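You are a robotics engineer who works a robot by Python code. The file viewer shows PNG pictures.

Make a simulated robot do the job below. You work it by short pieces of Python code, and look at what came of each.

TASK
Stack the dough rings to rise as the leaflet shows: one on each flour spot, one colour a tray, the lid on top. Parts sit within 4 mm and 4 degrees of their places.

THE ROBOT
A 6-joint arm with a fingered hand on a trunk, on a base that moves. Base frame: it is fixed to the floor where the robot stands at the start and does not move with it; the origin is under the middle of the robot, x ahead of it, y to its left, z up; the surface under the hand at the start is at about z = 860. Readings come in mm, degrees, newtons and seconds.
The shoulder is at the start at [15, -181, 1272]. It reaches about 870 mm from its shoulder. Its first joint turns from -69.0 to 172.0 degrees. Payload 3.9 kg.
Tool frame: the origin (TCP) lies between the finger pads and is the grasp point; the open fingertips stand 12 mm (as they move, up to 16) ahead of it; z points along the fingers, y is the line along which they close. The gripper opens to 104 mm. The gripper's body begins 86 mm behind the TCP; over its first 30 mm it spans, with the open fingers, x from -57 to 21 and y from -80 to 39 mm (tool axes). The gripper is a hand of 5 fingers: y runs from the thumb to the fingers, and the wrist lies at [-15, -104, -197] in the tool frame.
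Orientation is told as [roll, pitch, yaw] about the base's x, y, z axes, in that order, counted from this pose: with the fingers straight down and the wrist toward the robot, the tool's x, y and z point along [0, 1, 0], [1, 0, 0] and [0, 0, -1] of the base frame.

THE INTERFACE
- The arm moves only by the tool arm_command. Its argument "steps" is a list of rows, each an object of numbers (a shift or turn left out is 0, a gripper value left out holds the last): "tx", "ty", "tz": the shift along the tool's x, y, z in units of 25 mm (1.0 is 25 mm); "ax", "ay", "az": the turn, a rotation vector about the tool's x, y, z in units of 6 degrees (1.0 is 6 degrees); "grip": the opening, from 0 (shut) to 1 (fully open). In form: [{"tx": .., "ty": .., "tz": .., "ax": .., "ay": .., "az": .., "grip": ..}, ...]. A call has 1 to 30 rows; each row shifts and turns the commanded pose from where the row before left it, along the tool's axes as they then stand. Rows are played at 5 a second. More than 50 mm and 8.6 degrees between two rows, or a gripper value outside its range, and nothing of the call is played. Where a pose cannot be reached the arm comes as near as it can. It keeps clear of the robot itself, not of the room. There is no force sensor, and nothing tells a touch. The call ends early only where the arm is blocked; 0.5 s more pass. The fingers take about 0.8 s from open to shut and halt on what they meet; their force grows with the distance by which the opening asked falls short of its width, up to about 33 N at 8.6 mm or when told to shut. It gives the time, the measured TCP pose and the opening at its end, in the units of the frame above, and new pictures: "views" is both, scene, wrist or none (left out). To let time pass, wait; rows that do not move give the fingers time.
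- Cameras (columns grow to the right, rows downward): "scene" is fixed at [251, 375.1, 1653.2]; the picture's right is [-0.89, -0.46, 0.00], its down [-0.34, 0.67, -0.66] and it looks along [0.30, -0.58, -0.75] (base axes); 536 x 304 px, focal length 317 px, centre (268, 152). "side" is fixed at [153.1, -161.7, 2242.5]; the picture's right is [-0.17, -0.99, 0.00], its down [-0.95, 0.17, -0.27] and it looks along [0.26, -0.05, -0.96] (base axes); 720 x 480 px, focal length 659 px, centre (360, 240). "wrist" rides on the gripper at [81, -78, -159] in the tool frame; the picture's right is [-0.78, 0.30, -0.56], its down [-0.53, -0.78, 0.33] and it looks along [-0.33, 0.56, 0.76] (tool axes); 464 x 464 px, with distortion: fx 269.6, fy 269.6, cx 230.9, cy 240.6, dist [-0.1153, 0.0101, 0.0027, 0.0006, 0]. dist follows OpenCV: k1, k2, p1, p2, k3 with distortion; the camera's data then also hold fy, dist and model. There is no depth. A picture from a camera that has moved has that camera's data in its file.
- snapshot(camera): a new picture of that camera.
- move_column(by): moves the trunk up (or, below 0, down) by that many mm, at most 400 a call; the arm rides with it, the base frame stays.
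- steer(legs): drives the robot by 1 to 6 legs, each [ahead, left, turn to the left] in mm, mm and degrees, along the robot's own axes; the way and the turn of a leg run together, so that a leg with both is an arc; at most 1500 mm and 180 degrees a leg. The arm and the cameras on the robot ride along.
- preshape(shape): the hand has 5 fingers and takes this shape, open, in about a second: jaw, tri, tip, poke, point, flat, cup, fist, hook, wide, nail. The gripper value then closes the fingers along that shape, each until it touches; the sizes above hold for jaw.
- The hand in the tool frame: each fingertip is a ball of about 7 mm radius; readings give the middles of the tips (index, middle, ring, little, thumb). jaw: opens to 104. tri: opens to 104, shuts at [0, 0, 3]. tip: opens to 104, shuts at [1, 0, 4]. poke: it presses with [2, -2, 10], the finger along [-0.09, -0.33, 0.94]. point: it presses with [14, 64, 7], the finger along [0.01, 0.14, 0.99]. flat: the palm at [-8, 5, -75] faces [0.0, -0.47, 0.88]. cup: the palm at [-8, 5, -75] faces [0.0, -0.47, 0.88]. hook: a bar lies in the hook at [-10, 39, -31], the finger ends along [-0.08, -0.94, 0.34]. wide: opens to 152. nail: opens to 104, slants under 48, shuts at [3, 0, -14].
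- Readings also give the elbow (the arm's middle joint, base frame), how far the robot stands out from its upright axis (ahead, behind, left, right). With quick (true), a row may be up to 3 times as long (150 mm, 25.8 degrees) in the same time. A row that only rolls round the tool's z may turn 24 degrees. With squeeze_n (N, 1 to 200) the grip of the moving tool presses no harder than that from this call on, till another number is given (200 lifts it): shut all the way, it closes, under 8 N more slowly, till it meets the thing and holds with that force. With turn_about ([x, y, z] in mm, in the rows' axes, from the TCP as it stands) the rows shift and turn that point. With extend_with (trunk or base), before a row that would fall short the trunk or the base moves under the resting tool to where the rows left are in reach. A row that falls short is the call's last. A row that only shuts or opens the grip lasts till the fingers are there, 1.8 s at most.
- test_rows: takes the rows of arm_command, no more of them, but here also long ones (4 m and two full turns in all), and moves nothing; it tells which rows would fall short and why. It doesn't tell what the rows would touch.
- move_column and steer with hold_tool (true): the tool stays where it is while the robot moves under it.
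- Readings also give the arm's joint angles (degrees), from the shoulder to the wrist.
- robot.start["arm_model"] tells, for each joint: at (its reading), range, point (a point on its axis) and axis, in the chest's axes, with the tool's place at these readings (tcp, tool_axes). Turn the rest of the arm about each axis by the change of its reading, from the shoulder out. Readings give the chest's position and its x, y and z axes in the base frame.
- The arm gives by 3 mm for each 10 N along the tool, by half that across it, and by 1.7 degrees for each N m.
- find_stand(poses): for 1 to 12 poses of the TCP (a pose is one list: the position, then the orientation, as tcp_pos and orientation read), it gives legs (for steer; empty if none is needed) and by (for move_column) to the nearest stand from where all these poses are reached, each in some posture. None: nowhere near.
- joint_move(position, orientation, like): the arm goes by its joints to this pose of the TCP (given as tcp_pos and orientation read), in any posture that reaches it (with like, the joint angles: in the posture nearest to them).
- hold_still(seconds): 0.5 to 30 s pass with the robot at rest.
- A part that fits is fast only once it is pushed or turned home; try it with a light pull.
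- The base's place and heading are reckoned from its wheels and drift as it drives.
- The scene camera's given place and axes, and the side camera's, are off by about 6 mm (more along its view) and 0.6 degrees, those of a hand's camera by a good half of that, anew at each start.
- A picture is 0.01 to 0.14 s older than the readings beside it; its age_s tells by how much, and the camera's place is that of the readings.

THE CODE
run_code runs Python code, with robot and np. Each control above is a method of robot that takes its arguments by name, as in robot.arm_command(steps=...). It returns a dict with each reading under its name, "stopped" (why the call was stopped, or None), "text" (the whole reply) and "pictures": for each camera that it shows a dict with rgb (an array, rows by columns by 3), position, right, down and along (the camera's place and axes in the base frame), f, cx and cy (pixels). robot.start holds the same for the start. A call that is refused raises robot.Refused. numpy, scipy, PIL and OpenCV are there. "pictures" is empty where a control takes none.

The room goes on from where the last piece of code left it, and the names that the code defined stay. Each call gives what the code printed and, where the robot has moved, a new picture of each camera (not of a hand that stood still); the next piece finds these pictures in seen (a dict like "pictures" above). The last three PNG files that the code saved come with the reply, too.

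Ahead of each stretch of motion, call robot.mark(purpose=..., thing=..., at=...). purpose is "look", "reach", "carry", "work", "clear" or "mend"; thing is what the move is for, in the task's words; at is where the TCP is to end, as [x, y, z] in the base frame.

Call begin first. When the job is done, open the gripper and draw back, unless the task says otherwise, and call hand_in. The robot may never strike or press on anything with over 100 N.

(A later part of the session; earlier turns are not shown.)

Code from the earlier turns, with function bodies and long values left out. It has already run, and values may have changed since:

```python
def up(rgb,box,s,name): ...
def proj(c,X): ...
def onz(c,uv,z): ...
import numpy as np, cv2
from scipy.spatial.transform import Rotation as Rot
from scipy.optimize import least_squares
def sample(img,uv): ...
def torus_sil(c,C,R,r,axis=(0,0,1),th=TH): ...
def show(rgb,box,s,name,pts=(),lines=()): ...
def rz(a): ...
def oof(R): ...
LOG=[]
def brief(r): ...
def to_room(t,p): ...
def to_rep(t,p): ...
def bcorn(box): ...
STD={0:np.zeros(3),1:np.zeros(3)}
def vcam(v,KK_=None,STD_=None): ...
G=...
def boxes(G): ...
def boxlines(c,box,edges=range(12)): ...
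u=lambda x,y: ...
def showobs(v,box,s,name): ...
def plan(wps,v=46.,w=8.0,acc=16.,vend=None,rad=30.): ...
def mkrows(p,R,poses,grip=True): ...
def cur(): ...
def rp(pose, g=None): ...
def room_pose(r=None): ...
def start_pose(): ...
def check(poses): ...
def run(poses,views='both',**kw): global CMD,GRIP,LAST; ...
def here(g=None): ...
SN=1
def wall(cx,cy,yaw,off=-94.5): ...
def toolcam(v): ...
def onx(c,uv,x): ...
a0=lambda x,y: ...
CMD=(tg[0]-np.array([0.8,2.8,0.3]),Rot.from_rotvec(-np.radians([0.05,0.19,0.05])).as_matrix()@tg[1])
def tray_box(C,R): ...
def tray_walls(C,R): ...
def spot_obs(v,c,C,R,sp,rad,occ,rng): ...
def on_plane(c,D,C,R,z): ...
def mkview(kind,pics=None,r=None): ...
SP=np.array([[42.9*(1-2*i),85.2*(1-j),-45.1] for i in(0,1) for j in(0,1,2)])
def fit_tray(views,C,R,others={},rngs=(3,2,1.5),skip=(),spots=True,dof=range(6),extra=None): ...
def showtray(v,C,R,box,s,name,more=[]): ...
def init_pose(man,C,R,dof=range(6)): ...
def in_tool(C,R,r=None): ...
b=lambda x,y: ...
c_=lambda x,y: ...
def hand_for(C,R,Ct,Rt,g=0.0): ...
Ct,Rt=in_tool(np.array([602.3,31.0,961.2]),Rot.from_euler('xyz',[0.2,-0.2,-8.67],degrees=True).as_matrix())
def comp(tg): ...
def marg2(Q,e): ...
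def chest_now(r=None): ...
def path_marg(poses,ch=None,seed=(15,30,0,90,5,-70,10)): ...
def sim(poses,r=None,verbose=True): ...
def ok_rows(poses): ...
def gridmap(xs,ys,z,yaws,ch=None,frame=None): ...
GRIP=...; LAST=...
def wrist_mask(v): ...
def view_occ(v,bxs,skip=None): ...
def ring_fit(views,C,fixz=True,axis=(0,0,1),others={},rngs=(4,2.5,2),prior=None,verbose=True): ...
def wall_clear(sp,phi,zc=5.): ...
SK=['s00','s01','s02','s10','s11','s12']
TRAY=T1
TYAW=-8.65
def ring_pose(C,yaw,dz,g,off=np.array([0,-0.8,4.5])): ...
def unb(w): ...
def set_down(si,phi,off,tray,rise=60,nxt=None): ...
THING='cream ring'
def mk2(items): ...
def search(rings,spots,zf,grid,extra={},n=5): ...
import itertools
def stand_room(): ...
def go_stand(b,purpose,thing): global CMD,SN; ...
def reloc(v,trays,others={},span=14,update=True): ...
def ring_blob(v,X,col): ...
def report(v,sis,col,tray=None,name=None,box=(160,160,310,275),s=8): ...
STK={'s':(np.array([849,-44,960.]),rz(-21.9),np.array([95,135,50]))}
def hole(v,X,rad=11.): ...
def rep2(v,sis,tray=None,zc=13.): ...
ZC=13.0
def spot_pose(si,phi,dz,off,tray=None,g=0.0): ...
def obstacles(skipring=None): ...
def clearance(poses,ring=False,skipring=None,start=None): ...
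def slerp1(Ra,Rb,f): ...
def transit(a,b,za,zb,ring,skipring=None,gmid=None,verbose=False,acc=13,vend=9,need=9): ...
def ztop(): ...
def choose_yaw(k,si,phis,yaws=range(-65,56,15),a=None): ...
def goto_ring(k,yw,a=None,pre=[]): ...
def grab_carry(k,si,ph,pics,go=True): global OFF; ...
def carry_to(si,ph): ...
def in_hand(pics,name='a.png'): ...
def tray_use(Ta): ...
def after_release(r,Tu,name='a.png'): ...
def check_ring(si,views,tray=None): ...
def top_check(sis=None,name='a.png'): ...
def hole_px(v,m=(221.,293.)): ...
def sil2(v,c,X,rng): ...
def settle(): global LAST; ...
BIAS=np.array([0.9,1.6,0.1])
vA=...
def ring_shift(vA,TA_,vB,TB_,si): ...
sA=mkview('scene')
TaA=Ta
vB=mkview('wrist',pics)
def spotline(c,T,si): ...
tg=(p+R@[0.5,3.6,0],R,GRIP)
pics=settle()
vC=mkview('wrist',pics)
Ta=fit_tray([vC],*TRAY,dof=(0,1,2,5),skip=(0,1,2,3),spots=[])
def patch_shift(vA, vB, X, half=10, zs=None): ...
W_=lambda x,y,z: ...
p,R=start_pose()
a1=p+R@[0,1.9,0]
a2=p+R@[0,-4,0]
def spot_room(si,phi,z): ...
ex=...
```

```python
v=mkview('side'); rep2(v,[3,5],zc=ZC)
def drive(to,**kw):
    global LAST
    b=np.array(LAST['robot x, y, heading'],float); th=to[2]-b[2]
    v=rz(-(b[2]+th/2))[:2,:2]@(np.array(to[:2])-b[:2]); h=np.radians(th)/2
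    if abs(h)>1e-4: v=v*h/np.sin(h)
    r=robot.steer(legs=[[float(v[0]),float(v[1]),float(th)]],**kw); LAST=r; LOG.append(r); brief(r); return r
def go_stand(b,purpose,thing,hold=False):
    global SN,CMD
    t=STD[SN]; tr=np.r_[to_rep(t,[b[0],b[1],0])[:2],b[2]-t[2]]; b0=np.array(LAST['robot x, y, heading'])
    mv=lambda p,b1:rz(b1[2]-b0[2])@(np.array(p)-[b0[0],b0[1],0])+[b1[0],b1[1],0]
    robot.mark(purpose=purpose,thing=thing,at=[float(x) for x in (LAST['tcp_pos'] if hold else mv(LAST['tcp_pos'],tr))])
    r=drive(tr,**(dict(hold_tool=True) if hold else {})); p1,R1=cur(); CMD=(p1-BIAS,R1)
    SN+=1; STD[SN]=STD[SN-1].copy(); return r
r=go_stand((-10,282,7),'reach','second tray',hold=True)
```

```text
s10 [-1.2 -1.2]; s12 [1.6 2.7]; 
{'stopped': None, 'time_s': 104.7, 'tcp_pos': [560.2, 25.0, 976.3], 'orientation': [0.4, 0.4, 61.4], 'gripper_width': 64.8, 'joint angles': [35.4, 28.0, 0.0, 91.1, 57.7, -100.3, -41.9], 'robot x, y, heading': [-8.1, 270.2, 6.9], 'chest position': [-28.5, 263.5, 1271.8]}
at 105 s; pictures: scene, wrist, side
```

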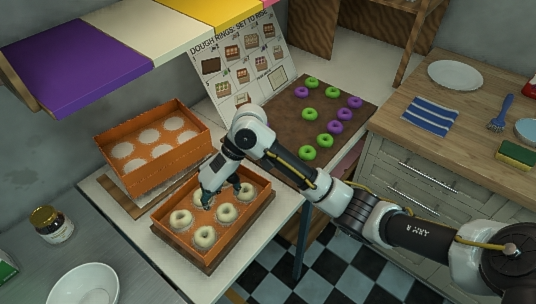

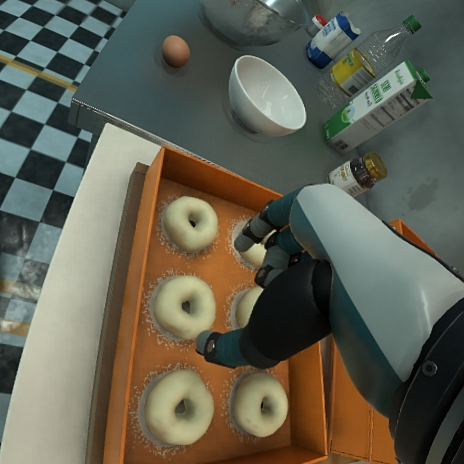

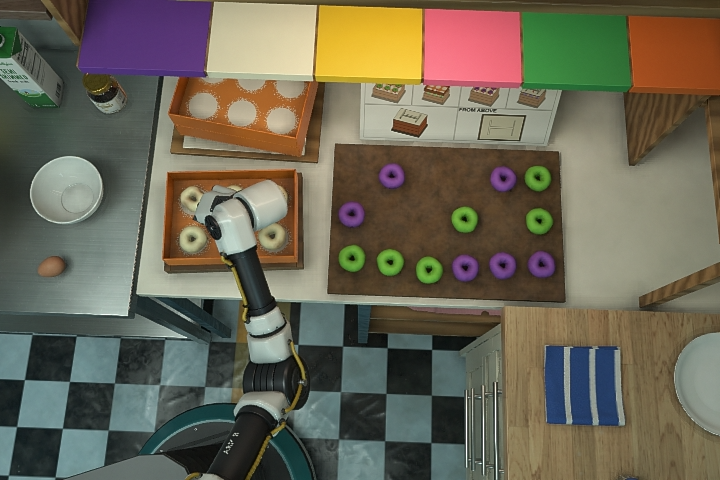

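```python
STD[SN]=STD[SN-1]+[0,7,0]
vw=mkview('wrist'); 
def ringocc(T,filled): return [(T[0]+T[1]@(SP[si]+[15*np.cos(a),15*np.sin(a),ZC]),T[0]+T[1]@(SP[si]+[15*np.cos(a+.8),15*np.sin(a+.8),ZC]),11.) for si in filled for a in np.arange(8)*np.pi/4]
reloc(vw,[TRAY],STK,span=5)
c=vcam(vw)
show(vw['rgb'],(125,180,305,464),4.5,'a.png',lines=[(spotline(c,TRAY,si),'cyan') for si in (2,3,4,5)]+[(torus_sil(c,TRAY[0]+TRAY[1]@(SP[si]+[0,0,ZC]),G['rR'],G['rr'])[0],'red') for si in (2,3,4,5)])
for si in (2,3,4,5):
    X=TRAY[0]+TRAY[1]@(SP[si]+[0,0,ZC]); m=hole_px(vw,proj(c,X)[0]); print(SK[si],(TRAY[1].T@(onz(c,m,X[2])[0]-X))[:2].round(1))
```

```text
drift [ 2.37 10.16  0.37  0.7 ] res 0.49 133
s02 [-0.3 -4. ]
s10 [-1.  -5.7]
s11 [-0.8 -2.5]
s12 [1.2 1.2]
at 105 s; pictures: a.png
```

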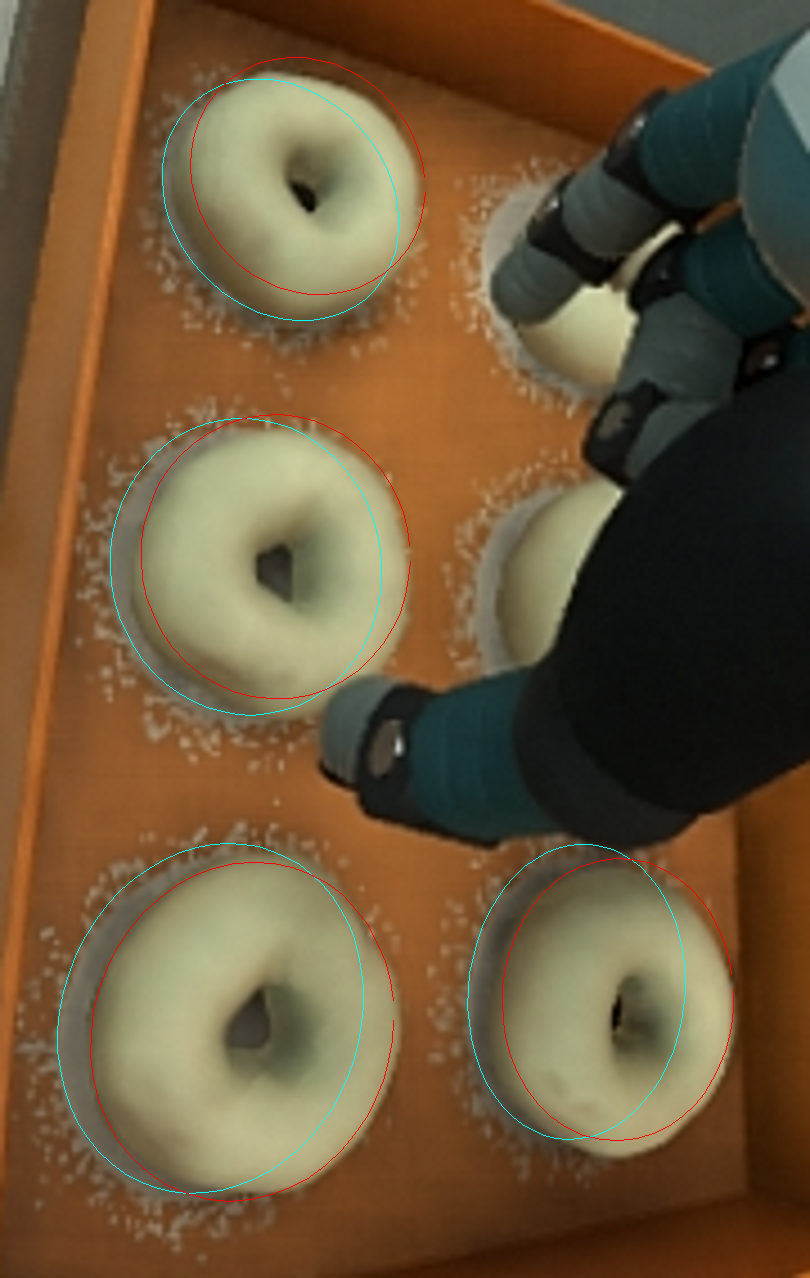

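```python
STD[SN]=STD[SN]+[0,1.4,0]
def scene_now(): return mkview('scene',robot.snapshot(camera='scene')['pictures'])
def nudge_down(si,ph,cur_off):
    tg=unb(spot_pose(si,ph,0,np.array([0.,0,4.0]),(TRAY[0]+TRAY[1]@[*cur_off,0],TRAY[1]),0.61)); p,R=start_pose(); z=TRAY[0][2]+22
    w=[here()]+([(np.r_[p[:2],z],R,GRIP)] if p[2]<z-5 else [])+[(np.r_[tg[0][:2],z],tg[1],0.61),tg]
    pl=plan(w,rad=16,acc=13,vend=9); Q,m=sim(pl); cl,_=clearance([here()]+pl); print('clear',cl.min().round(1),cl[-1].round(1))
    if not(m.min()>3 and ok_rows(pl)): raise RuntimeError('reach')
    robot.mark(purpose='mend',thing=THING,at=[float(x) for x in tg[0]]); r=run(pl,views='wrist'); print(r['fingertips'][0],r['fingertips'][4]); return r
def nudge(si,dy,g,s0):
    p,R=start_pose(); tg=(p+R@[0,dy,0],R,g); robot.mark(purpose='mend',thing=THING,at=[float(x) for x in tg[0]])
    r=run(plan([here(),tg],v=4,acc=4),views='wrist'); print(r['fingertips'][0],r['fingertips'][4],'shift',patch_shift(s0,scene_now(),TRAY[0]+TRAY[1]@(SP[si]+[0,0,19]),13).round(1)); return r
s0=scene_now()
r=nudge_down(5,45,(1.0,2.0)); r=nudge(5,-6.5,0.55,s0)
```

```text
rows 9 margin 16.1 at 0 [ 34.  30.   0.  91.  59. -99. -41.] maxdq 5.8 end [ 19.  40.   0.  94.  57. -77. -25.]
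clear 1.8 1.8
t 107.4 room [546.01 -48.7  915.1 ] [-0.2  -0.1  36.37] err [-0.08  1.56  1.2 ] [-0.1  -0.2   0.02] w 63.1 q [ 19.  40.   0.  95.  56. -78. -24.] chest z 1271.8
[0.4, 38.1, 4.7] [-0.3, -39.7, 2.4]
t 108.5 room [542.43 -50.42 915.4 ] [-0.2  -0.1  36.37] err [1.58 3.68 1.5 ] [-0.1  -0.2   0.02] w 60.6 q [ 18.  41.   0.  96.  57. -77. -24.] chest z 1271.8
[-0.2, 35.0, 5.7] [0.4, -36.6, 2.7] shift [-1.7 -1.7]
at 109 s; pictures: scene, wrist, side
```

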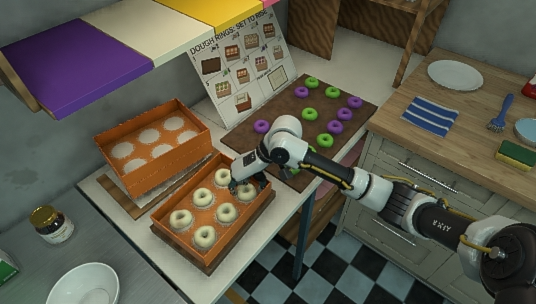

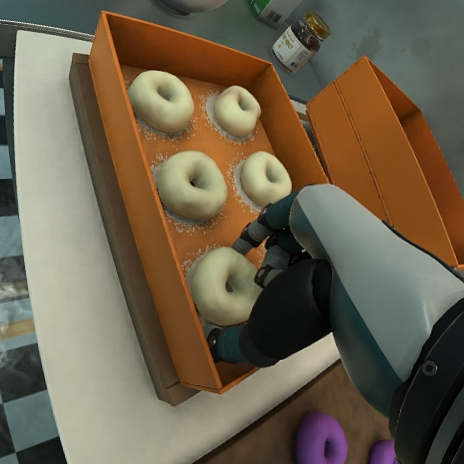

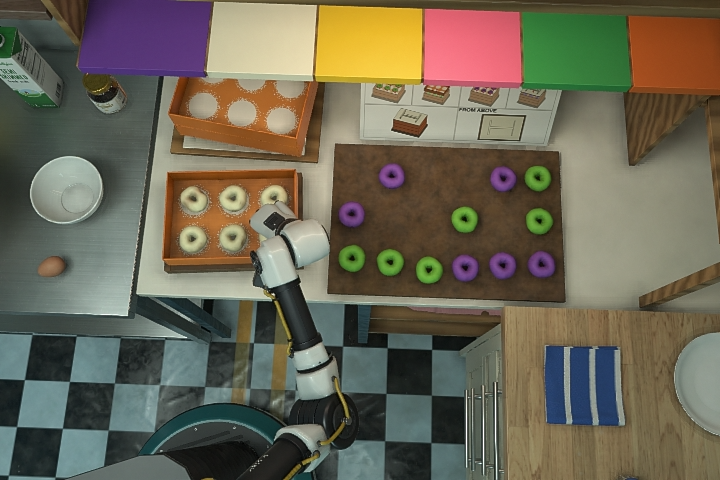

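```python
def nudge_down(si,ph,cur_off,back=0):
    tg=unb(spot_pose(si,ph,0,np.array([0.,0,4.0]),(TRAY[0]+TRAY[1]@[*cur_off,0],TRAY[1]),0.61)); p,R=start_pose(); z=TRAY[0][2]+26; p1=p+R@[0,back,-1]
    w=[(p1,R,0.61),(np.r_[p1[:2],z],R,.61),(np.r_[tg[0][:2],z],tg[1],0.61),tg]
    pl=[(p1,R,.61)]+plan(w,rad=16,acc=13,vend=9); Q,m=sim(pl); cl,_=clearance(pl); print('clear',cl.min().round(1),cl[-1].round(1))
    if not(m.min()>3 and ok_rows(pl)): raise RuntimeError('reach')
    robot.mark(purpose='mend',thing=THING,at=[float(x) for x in tg[0]]); r=run(pl,views='wrist'); print(r['fingertips'][0],r['fingertips'][4]); return r
r=nudge_down(3,37,(-1.0,-2.0),back=4.5); s0=scene_now(); r=nudge(3,8,0.55,s0)
```

```text
rows 11 margin 19.1 at 10 [ 26.   8.   0.  98.  21. -87. -17.] maxdq 10.8 end [ 26.   8.   0.  98.  21. -87. -17.]
clear -0.8 -0.8
t 111.1 room [571.04 119.26 913.5 ] [-0.2  -0.1  28.27] err [ 1.92  4.7  -0.4 ] [-0.13 -0.18 -0.08] w 62.2 q [ 26.   7.   0.  98.  19. -87. -17.] chest z 1271.4
[-0.4, 38.5, 4.7] [-0.3, -38.8, 2.6]
t 112.2 room [576.83 121.3  912.7 ] [-0.2  -0.1  28.27] err [ 0.66  2.94 -1.2 ] [-0.13 -0.18 -0.08] w 57.1 q [ 27.   6.   0.  96.  19. -86. -17.] chest z 1271.4
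[-0.4, 34.5, 3.3] [0.7, -37.2, 3.6] shift [4.6 2.7]
at 112 s; pictures: scene, wrist, side
```

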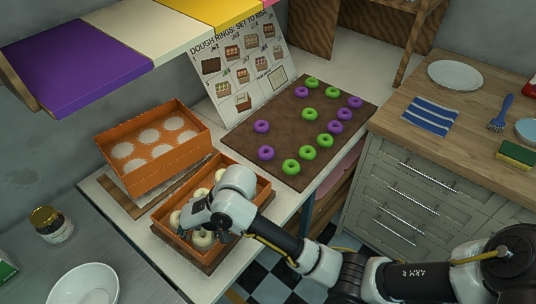

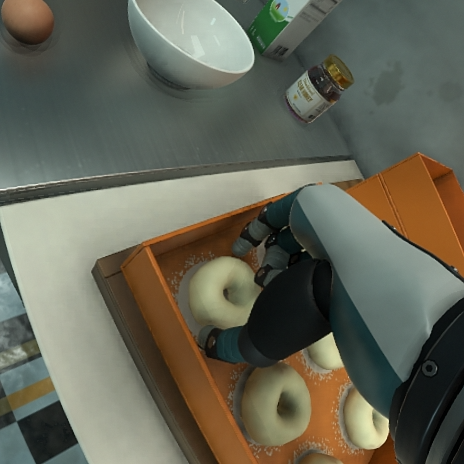

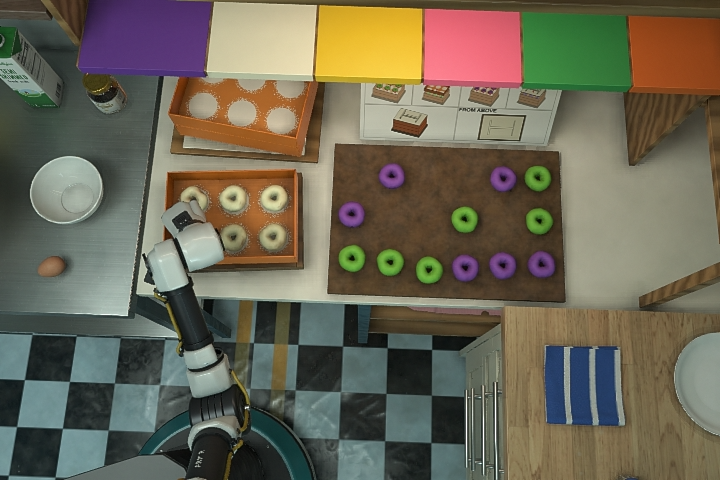

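```python
vA=mkview('wrist',LOG[-2]['pictures'],LOG[-2]); vB=mkview('wrist')
print('ring',patch_shift(vA,vB,W_(-44,83,-28),9).round(1),'s11',patch_shift(vA,vB,W_(-43,0,-28),9).round(1),'specks',patch_shift(vA,vB,W_(-65,112,-45),7).round(1))
rep2(mkview('side'),[0,1,2,5],zc=ZC)
c=vcam(vB); show(vB['rgb'],(150,215,290,380),5,'a.png',lines=[(spotline(c,TRAY,3),'cyan'),(torus_sil(c,TRAY[0]+TRAY[1]@(SP[3]+[0,0,ZC]),G['rR'],G['rr'])[0],'red')])
```

```text
ring [4.5 1.9] s11 [-0.1 -0.8] specks [-1.7  5.7]
s00 [1.9 0.5]; s01 [0.5 1.3]; s02 [-0.8 -0.4]; s12 [-0.7  0.7];
at 112 s; pictures: a.png
```

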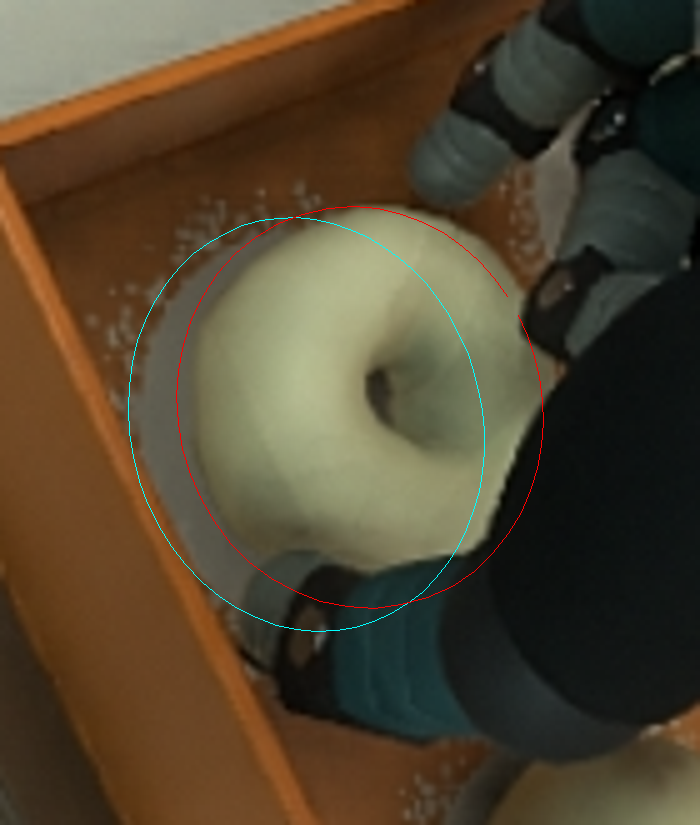

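```python
r=nudge(3,-6.5,GRIP,s0); vC=mkview('wrist',r['pictures'])
print('ring',patch_shift(vA,vC,W_(-44,83,-28),9).round(1),'s11',patch_shift(vA,vC,W_(-43,0,-28),9).round(1))
```

```text
t 113.2 room [572.26 117.27 913.  ] [-0.2  -0.1  28.27] err [ 1.8   1.99 -0.9 ] [-0.13 -0.18 -0.08] w 57.3 q [ 26.   7.   0.  97.  19. -87. -17.] chest z 1271.4
[0.3, 35.2, 4.1] [0.7, -37.2, 3.6] shift [3.2 2.2]
ring [2.9 2.6] s11 [-1.   0.6]
at 113 s; pictures: scene, wrist, side
```

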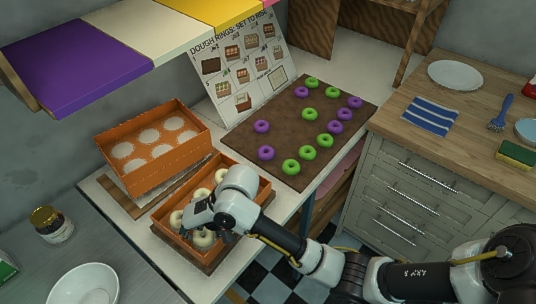

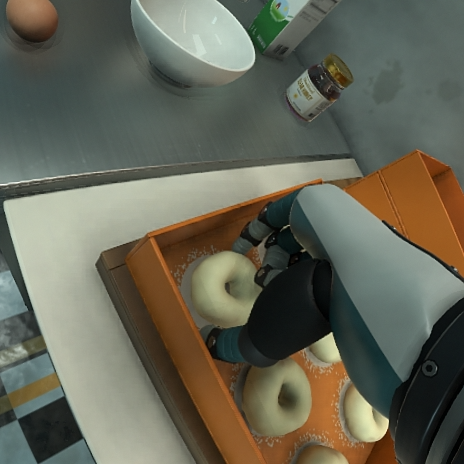

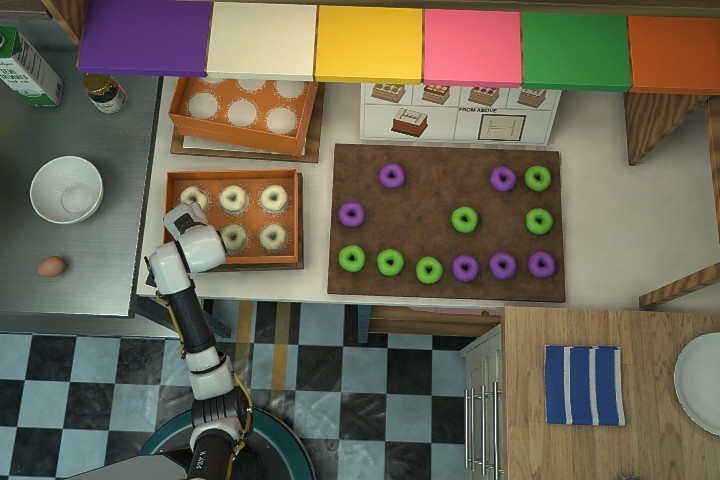

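```python
p,R=start_pose(); a1=p+R@[0,-1.3,0]; a2=p+R@[0,1.5,-1]
robot.mark(purpose='clear',thing='cream ring',at=[float(x) for x in a2+[0,0,48]])
r=run([(a1,R,GRIP),(a1,R,GRIP),(a2,R,0.61)]+plan([(a2,R,.61),(a2+[0,0,48],R,.61)],acc=12,v=30),views=None)
p0,R0_=cur()
robot.mark(purpose='reach',thing='second tray',at=[float(x) for x in p0+[0,0,78]])
r=robot.move_column(by=78); LAST=r; LOG.append(r); print(r['text'])
r=robot.preshape(shape='jaw'); LAST=r; LOG.append(r); GRIP=1.0; brief(r)
p1,R1=cur(); CMD=(p1-BIAS,R1)
```

```text
t 114.9 room [573.36 117.48 960.8 ] [-0.2  -0.1  28.27] err [ 1.57  1.49 -2.1 ] [-0.13 -0.18 -0.08] w 63.5 q [ 30.   7.   0. 101.  20. -94. -15.] chest z 1271.4
time_s: 116.5
tcp_pos: [572.7, 107.4, 1038.8]
orientation: [-0.1, -0.1, 27.9]
gripper_width: 63.5
shape: tip
fingertips: [[-0.2, 39.0, 3.9], [-8.9, -3.6, -46.8], [-25.0, -7.7, -55.3], [-36.4, -7.4, -61.6], [-0.4, -39.5, 2.7]]
joint angles: [29.6, 7.1, 0.0, 99.6, 19.4, -93.5, -15.2]
elbow: [216.7, 73.1, 1079.9]
trunk travel left (down, up): [-453.0, 4.0]
robot x, y, heading: [-8.2, 270.1, 6.9]
stands out: [609.0, 291.0, 284.0, 324.0]
chest position: [-34.1, 265.3, 1349.8]
chest axes: [[0.9927, 0.1207, -0.0014], [-0.1207, 0.9927, 0.0023], [0.0016, -0.0021, 1.0]]
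{'stopped': None, 'time_s': 117.4, 'tcp_pos': [572.8, 107.3, 1040.4], 'orientation': [-0.2, -0.1, 27.9], 'gripper_width': 99.9, 'joint angles': [29.7, 7.1, 0.0, 99.7, 19.4, -93.6, -15.2], 'robot x, y, heading': [-8.2, 270.1, 6.9], 'chest position': [-34.0, 265.3, 1349.5]}
at 117 s; pictures: scene, wrist, side
```

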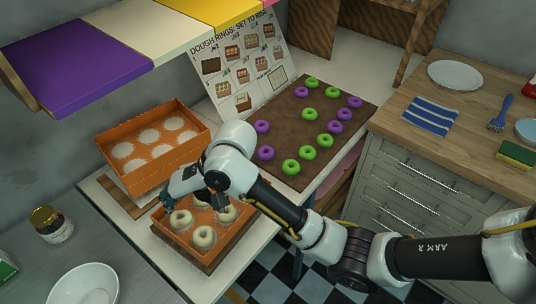

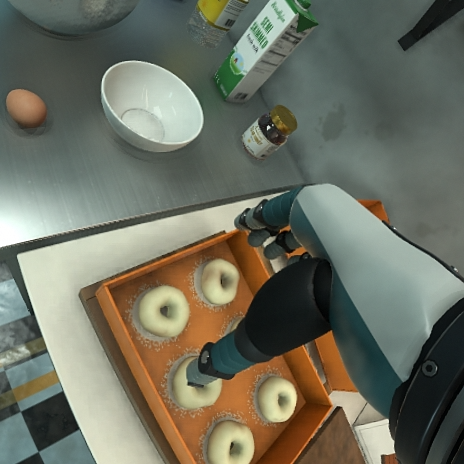

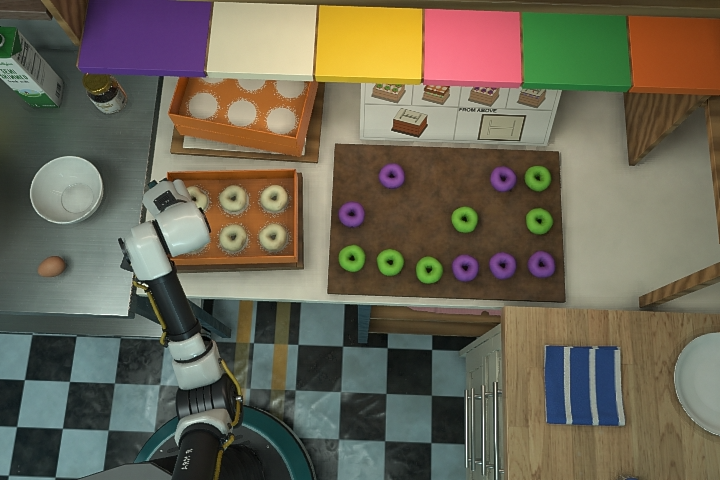

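```python
def chest(b,dz=78):
    Rb=rz(b[2]); return Rb@np.array([-26.2,-1.7,1271.7+dz])+[b[0],b[1],0],Rb@Rot.from_euler('y',(dz-78)/78*1.05-.1,degrees=True).as_matrix().T.T
vs=[mkview(k) for k in ('scene','side')]
C2,R2=fit_tray(vs,[849.3,-44.3,1009.6],rz(-21.9),others={'t':tray_box(*TRAY)},skip=(0,1,2,3),dof=(0,1,2,5)); C2[2]=G['sz1']-50
print('Ct',Ct,Rot.from_matrix(Rt).as_euler('xyz',degrees=True))
g=hand_for(C2,R2,Ct,Rt,0.24); print(to_room(STD[SN],g[0]),oof(g[1]),'in tray frame',R2.T@(to_room(STD[SN],g[0])-C2))
g=unb(g); pre=(g[0]+[0,0,52],g[1],0.3)
pl=plan([here(),(pre[0]+[-60,25,8],slerp1(CMD[1],g[1],.75),0.33),pre],rad=50); Q,m=sim(pl+[g])
if m.min()>3 and ok_rows(pl+[g]):
    robot.mark(purpose='reach',thing='second tray',at=[float(x) for x in g[0]])
    r=run(pl,squeeze_n=200); pics=settle(); v=mkview('wrist',pics)
    C2a,R2a=fit_tray([v],C2,R2,skip=(0,1,2,3),dof=(0,1,2,5))
```

```text
tray [ 848.76  -44.13 1009.59] rpy [  0.     0.   -21.89] res 0.49 378 inl 0.93
Ct [-20.04  95.77   3.3 ] [177.29 -19.84 101.97]
[762.75  -8.32 979.34] [ -1.47 -19.96 -10.5 ] in tray frame [-93.16   1.16 -30.08]
rows 9 margin 11.5 at 8 [ 48.  10.   0.  38. -10. -32.  19.] maxdq 11.7 end [ 48.  10.   0.  38. -10. -32.  19.]
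t 119.5 room [ 764.07   -9.01 1029.7 ] [ -1.2  -19.7  -10.03] err [ 2.21  0.9  -1.54] [0.29 0.21 0.19] w 30.2 q [ 48.  10.   0.  49.  -8. -43.  16.] chest z 1349.4
tray [ 848.78  -43.8  1008.86] rpy [  0.     0.   -21.61] res 0.53 192 inl 0.93
at 120 s; pictures: scene, wrist, side
```

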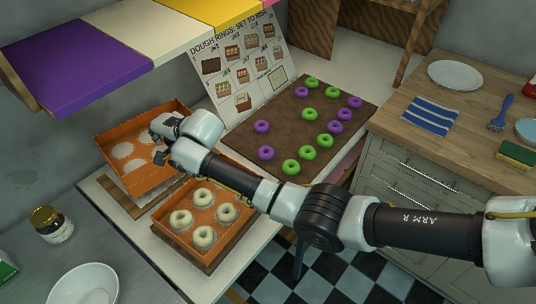

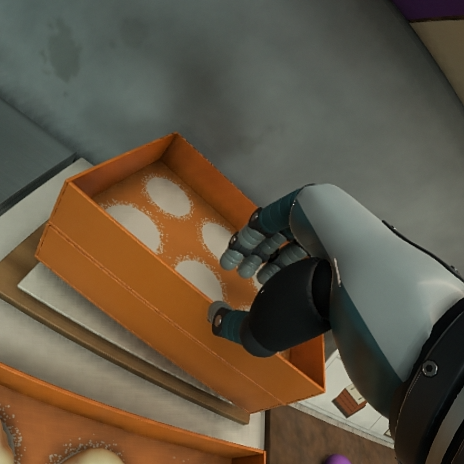

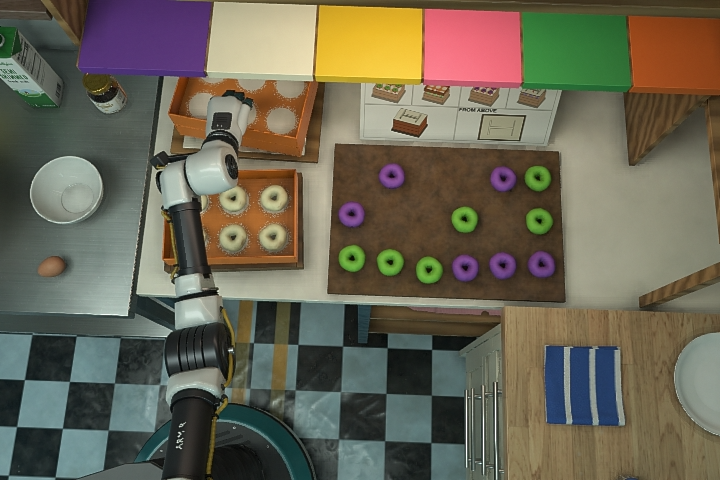

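```python
def comp(tg):
    p,R=cur(); return (tg[0]+(CMD[0]-p),(CMD[1]@R.T)@tg[1],tg[2])
g=comp(hand_for((C2a+C2)/2+[0,0,1.5],rz(-21.75),Ct,Rt,0.24))
r=run(plan([here(),g],acc=10,v=20,vend=8)+[(g[0],g[1],0.0)],views='wrist'); print(r['fingertips'])
settle(); vs=[scene_now(),mkview('wrist',LAST['pictures'])]; Cg,Rg=fit_tray(vs,C2,R2,skip=(0,1,2,3),rngs=(5,3,2))
if np.linalg.norm(Cg-C2)<7:
    tg=(CMD[0]+[0,0,26],CMD[1],0.0); robot.mark(purpose='carry',thing='second tray',at=[float(x) for x in tg[0]])
    r=run(plan([here(),tg],acc=7,v=12)); print(r['fingertips']); settle()
    vs=[scene_now(),mkview('side',robot.snapshot(camera='side')['pictures']),mkview('wrist',LAST['pictures'])]
    p,Rh=room_pose(); C1,R1=fit_tray(vs,p+Rh@Ct,Rh@Rt,skip=(2,),rngs=(6,4,2,1.5)); a,b=in_tool(C1,R1); print(a,Rot.from_matrix(b).as_euler('xyz',degrees=True),bcorn(tray_box(C1,R1))[:4,2])
    showtray(vs[2],C1,R1,(0,60,380,420),2.5,'a.png')
```

```text
t 123.1 room [763.96  -7.91 979.7 ] [ -1.5  -19.6   -9.93] err [ 1.8   1.76 -1.44] [0.23 0.59 0.25] w 0.0 q [ 48.  10.   0.  40. -11. -33.  19.] chest z 1349.8
[[5.8, 8.9, 4.6], [-12.4, 2.5, 2.8], [-26.9, 0.0, -0.1], [-43.5, 1.6, -12.3], [2.5, -5.1, 2.1]]
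tray [ 848.58  -50.57 1010.44] rpy [  0.05   0.78 -26.23] res 0.57 316 inl 0.86
t 125.2 room [ 762.07   -9.02 1005.8 ] [ -1.6  -20.1   -9.93] err [-0.1   0.66 -1.34] [0.05 0.12 0.22] w 0.0 q [ 47.  10.   0.  46.  -9. -38.  17.] chest z 1349.8
[[5.3, 7.1, 3.6], [-7.8, 3.6, 3.2], [-26.9, 0.0, -0.1], [-43.5, 1.6, -12.3], [2.5, -5.1, 2.1]]
tray [ 845.56  -51.48 1036.08] rpy [  1.1    0.54 -26.23] res 0.71 497 inl 0.86
[-26.24  94.88   3.76] [176.77 -20.12 106.71] [989.59 984.39 982.6  987.8 ]
at 125 s; pictures: scene, wrist, side, a.png
```

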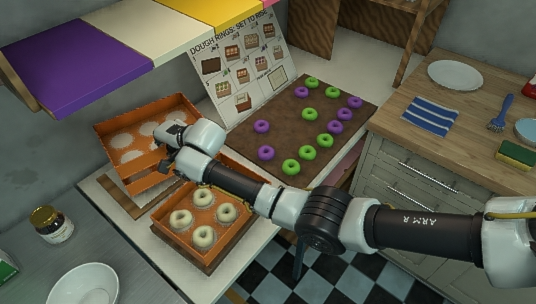

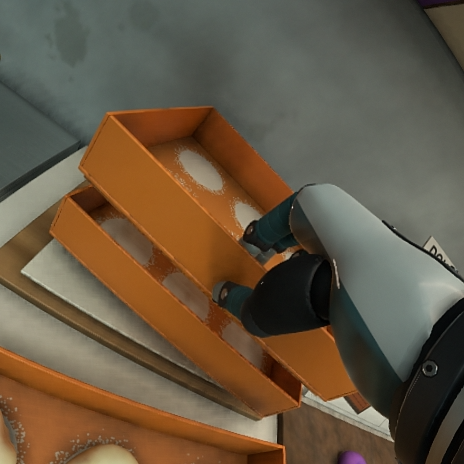

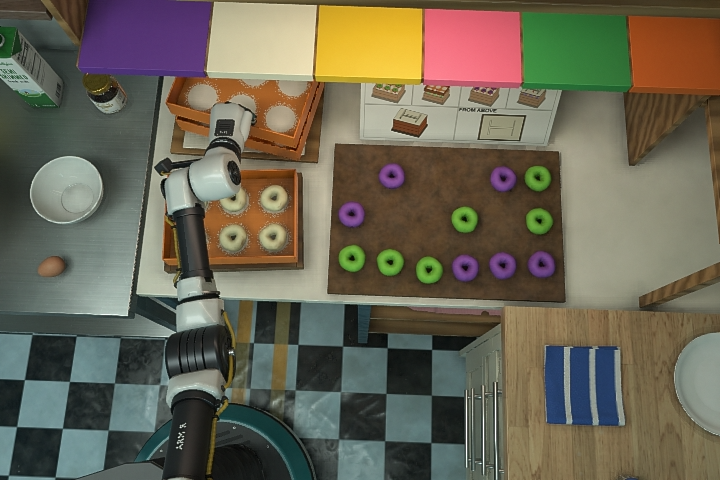

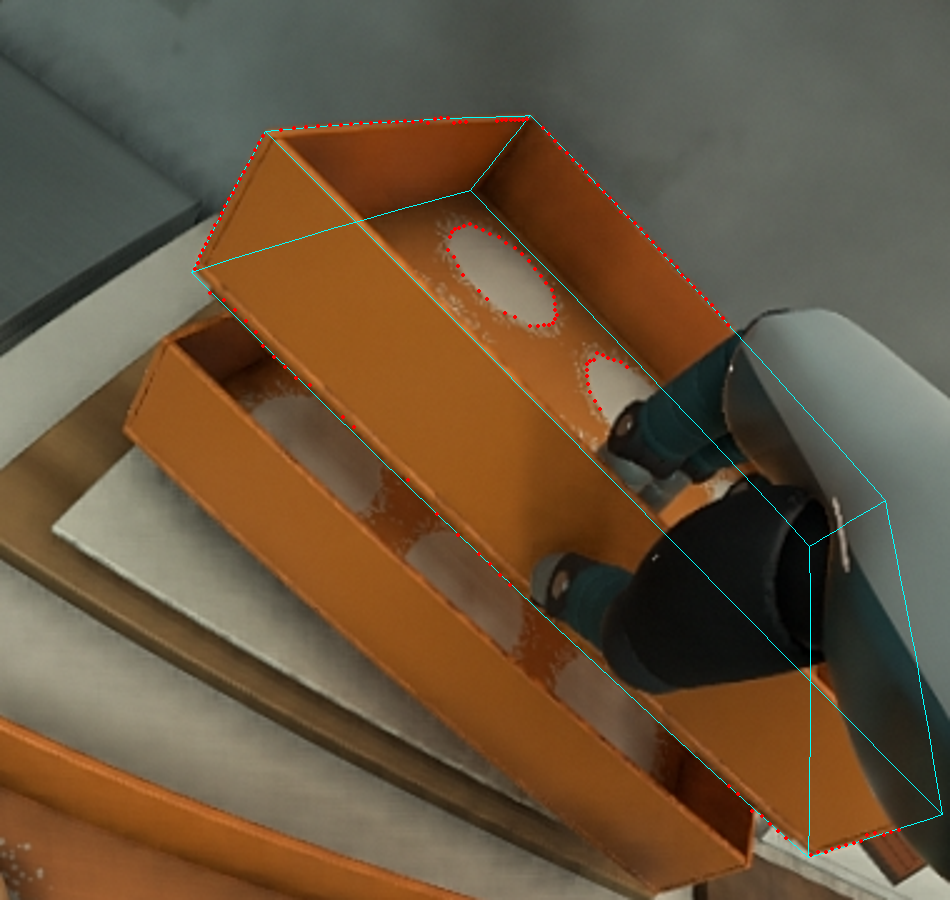

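```python
Ct2,Rt2=in_tool(C1,R1)
TG=np.array([600.9,27.7,992.1]); RG=rz(-8.5)
wps=[here(),unb(hand_for([TG[0]+12,TG[1]-2,1040],rz(-9),Ct2,Rt2)),unb(hand_for(TG+[0,0,16],RG,Ct2,Rt2))]
pl=plan(wps,v=34,acc=9,rad=[26],vend=7); Q,m=sim(pl)
for p_,R_,_ in pl[-6:]:
    Cc=to_room(STD[SN],p_+BIAS)+rz(STD[SN][2])@R_@Ct2; print(Cc.round(0),end=' ')
if m.min()>3 and ok_rows(pl):
    robot.mark(purpose='carry',thing='second tray',at=[float(x) for x in pl[-1][0]])
    r=run(pl); print(r['fingertips']); settle()
    vs=[scene_now(),mkview('side',robot.snapshot(camera='side')['pictures']),mkview('wrist',LAST['pictures'])]
    p,Rh=room_pose(); C1,R1=fit_tray(vs,p+Rh@Ct2,Rh@Rt2,skip=(0,1,2,3),rngs=(4,2,1.5)); print('fixed only'); Cf,Rf=fit_tray(vs[:2],C1,R1,skip=(0,1,2,3))
    print('wrist only'); Cw,Rw=fit_tray(vs[2:],C1,R1,skip=(1,2,3))
    showtray(vs[2],C1,R1,(0,80,380,440),3,'a.png',more=[(l,'yellow') for l in boxlines(vcam(vs[2]),tray_box(*TRAY))])
```

```text
rows 13 margin 16.7 at 0 [ 46.  11.   0.  48.  -8. -39.  17.] maxdq 10.9 end [ -4.  18.   0. 117.   9. -54.   9.]
[ 660.   11. 1039.] [ 632.   20. 1039.] [ 615.   25. 1032.] [ 606.   27. 1021.] [ 602.   27. 1012.] [ 601.   28. 1008.] t 128.9 room [507.44  41.95 978.2 ] [ -2.7  -19.9    7.87] err [0.19 2.45 0.59] [-0.01  0.29 -0.25] w 0.0 q [ -4.  16.   0. 117.   8. -56.   8.] chest z 1351.3
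[[5.3, 7.1, 3.6], [-11.8, 3.5, 2.7], [-26.9, 0.0, -0.1], [-43.5, 1.6, -12.3], [-0.1, -5.5, 2.0]]
tray [ 598.88   28.28 1010.19] rpy [-2.05 -0.63 -8.81] res 0.57 636 inl 0.86
fixed only
tray [ 599.5    28.32 1009.59] rpy [-1.8   0.09 -8.51] res 0.52 513 inl 0.89
wrist only
tray [ 601.     26.56 1009.88] rpy [-1.43 -0.23 -8.44] res 0.81 178 inl 0.81
at 129 s; pictures: scene, wrist, side, a.png
```

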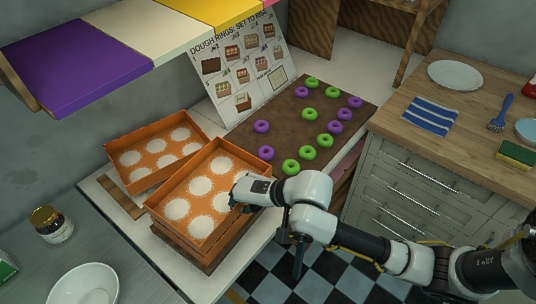

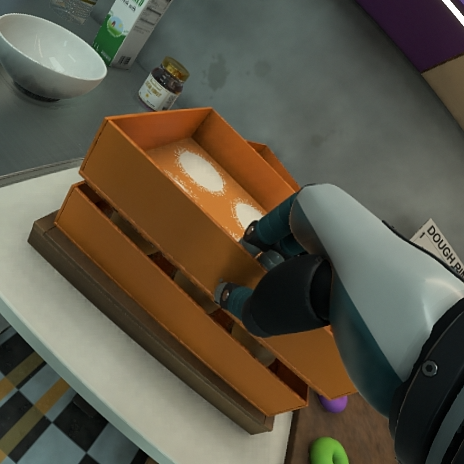

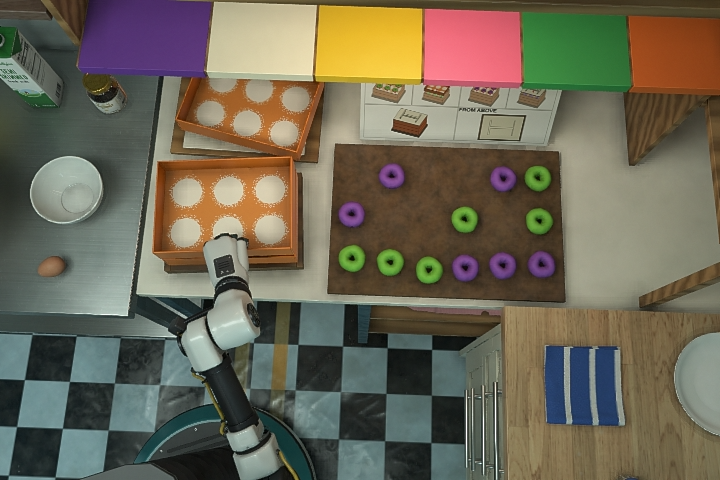

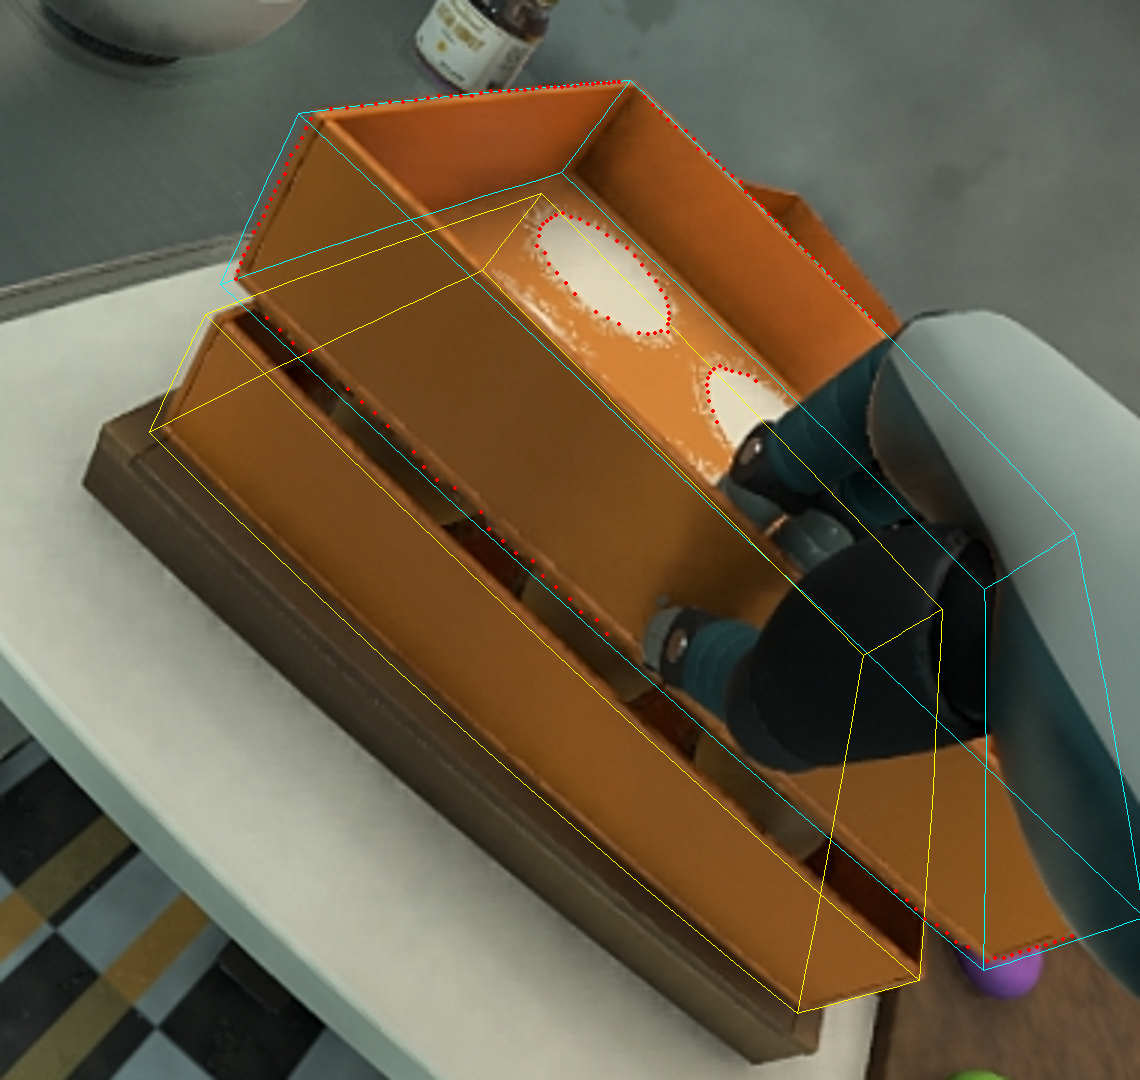

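```python
Ct2,Rt2=in_tool(np.array([599.6,28.1,1010.2]),Rot.from_euler('xyz',[-1.95,0.1,-8.5],degrees=True).as_matrix())
TG=np.array([600.9,27.6,992.1]); RG=rz(-8.55)
w1=comp(hand_for(TG+[0,0,10],RG,Ct2,Rt2)); w2=comp(hand_for(TG+[0,0,-1.5],RG,Ct2,Rt2))
pl=plan([here(),w1,w2],v=6,acc=4,rad=3); sim(pl)
robot.mark(purpose='carry',thing='second tray',at=[float(x) for x in w2[0]])
r=run(pl); print(r['fingertips']); settle()
vs=[scene_now(),mkview('side',robot.snapshot(camera='side')['pictures']),mkview('wrist',LAST['pictures'])]
Cf,Rf=fit_tray(vs[:2],TG,RG,skip=(0,1,2,3))
up(vs[2]['rgb'],(20,100,370,450),3.2,'a.png'); up(vs[0]['rgb'],(130,130,290,285),6,'b.png')
```

```text
rows 5 margin 16.5 at 4 [ -5.  18.   0. 113.  10. -50.   9.] maxdq 2.6 end [ -5.  18.   0. 113.  10. -50.   9.]
t 130.3 room [507.63  43.16 961.4 ] [ -0.9  -20.7    7.37] err [-1.14  3.03  3.56] [-0.15  0.1  -0.08] w 0.0 q [ -5.  16.   0. 114.   9. -51.   9.] chest z 1349.3
[[4.7, 6.6, 3.8], [-11.2, 3.2, 4.0], [-28.8, 0.7, -0.4], [-42.0, 2.3, -11.3], [0.4, -5.0, 2.3]]
tray [599.71  28.9  992.81] rpy [-0.52 -0.5  -8.55] res 0.48 518 inl 0.89
at 130 s; pictures: scene, wrist, side, a.png, b.png
```

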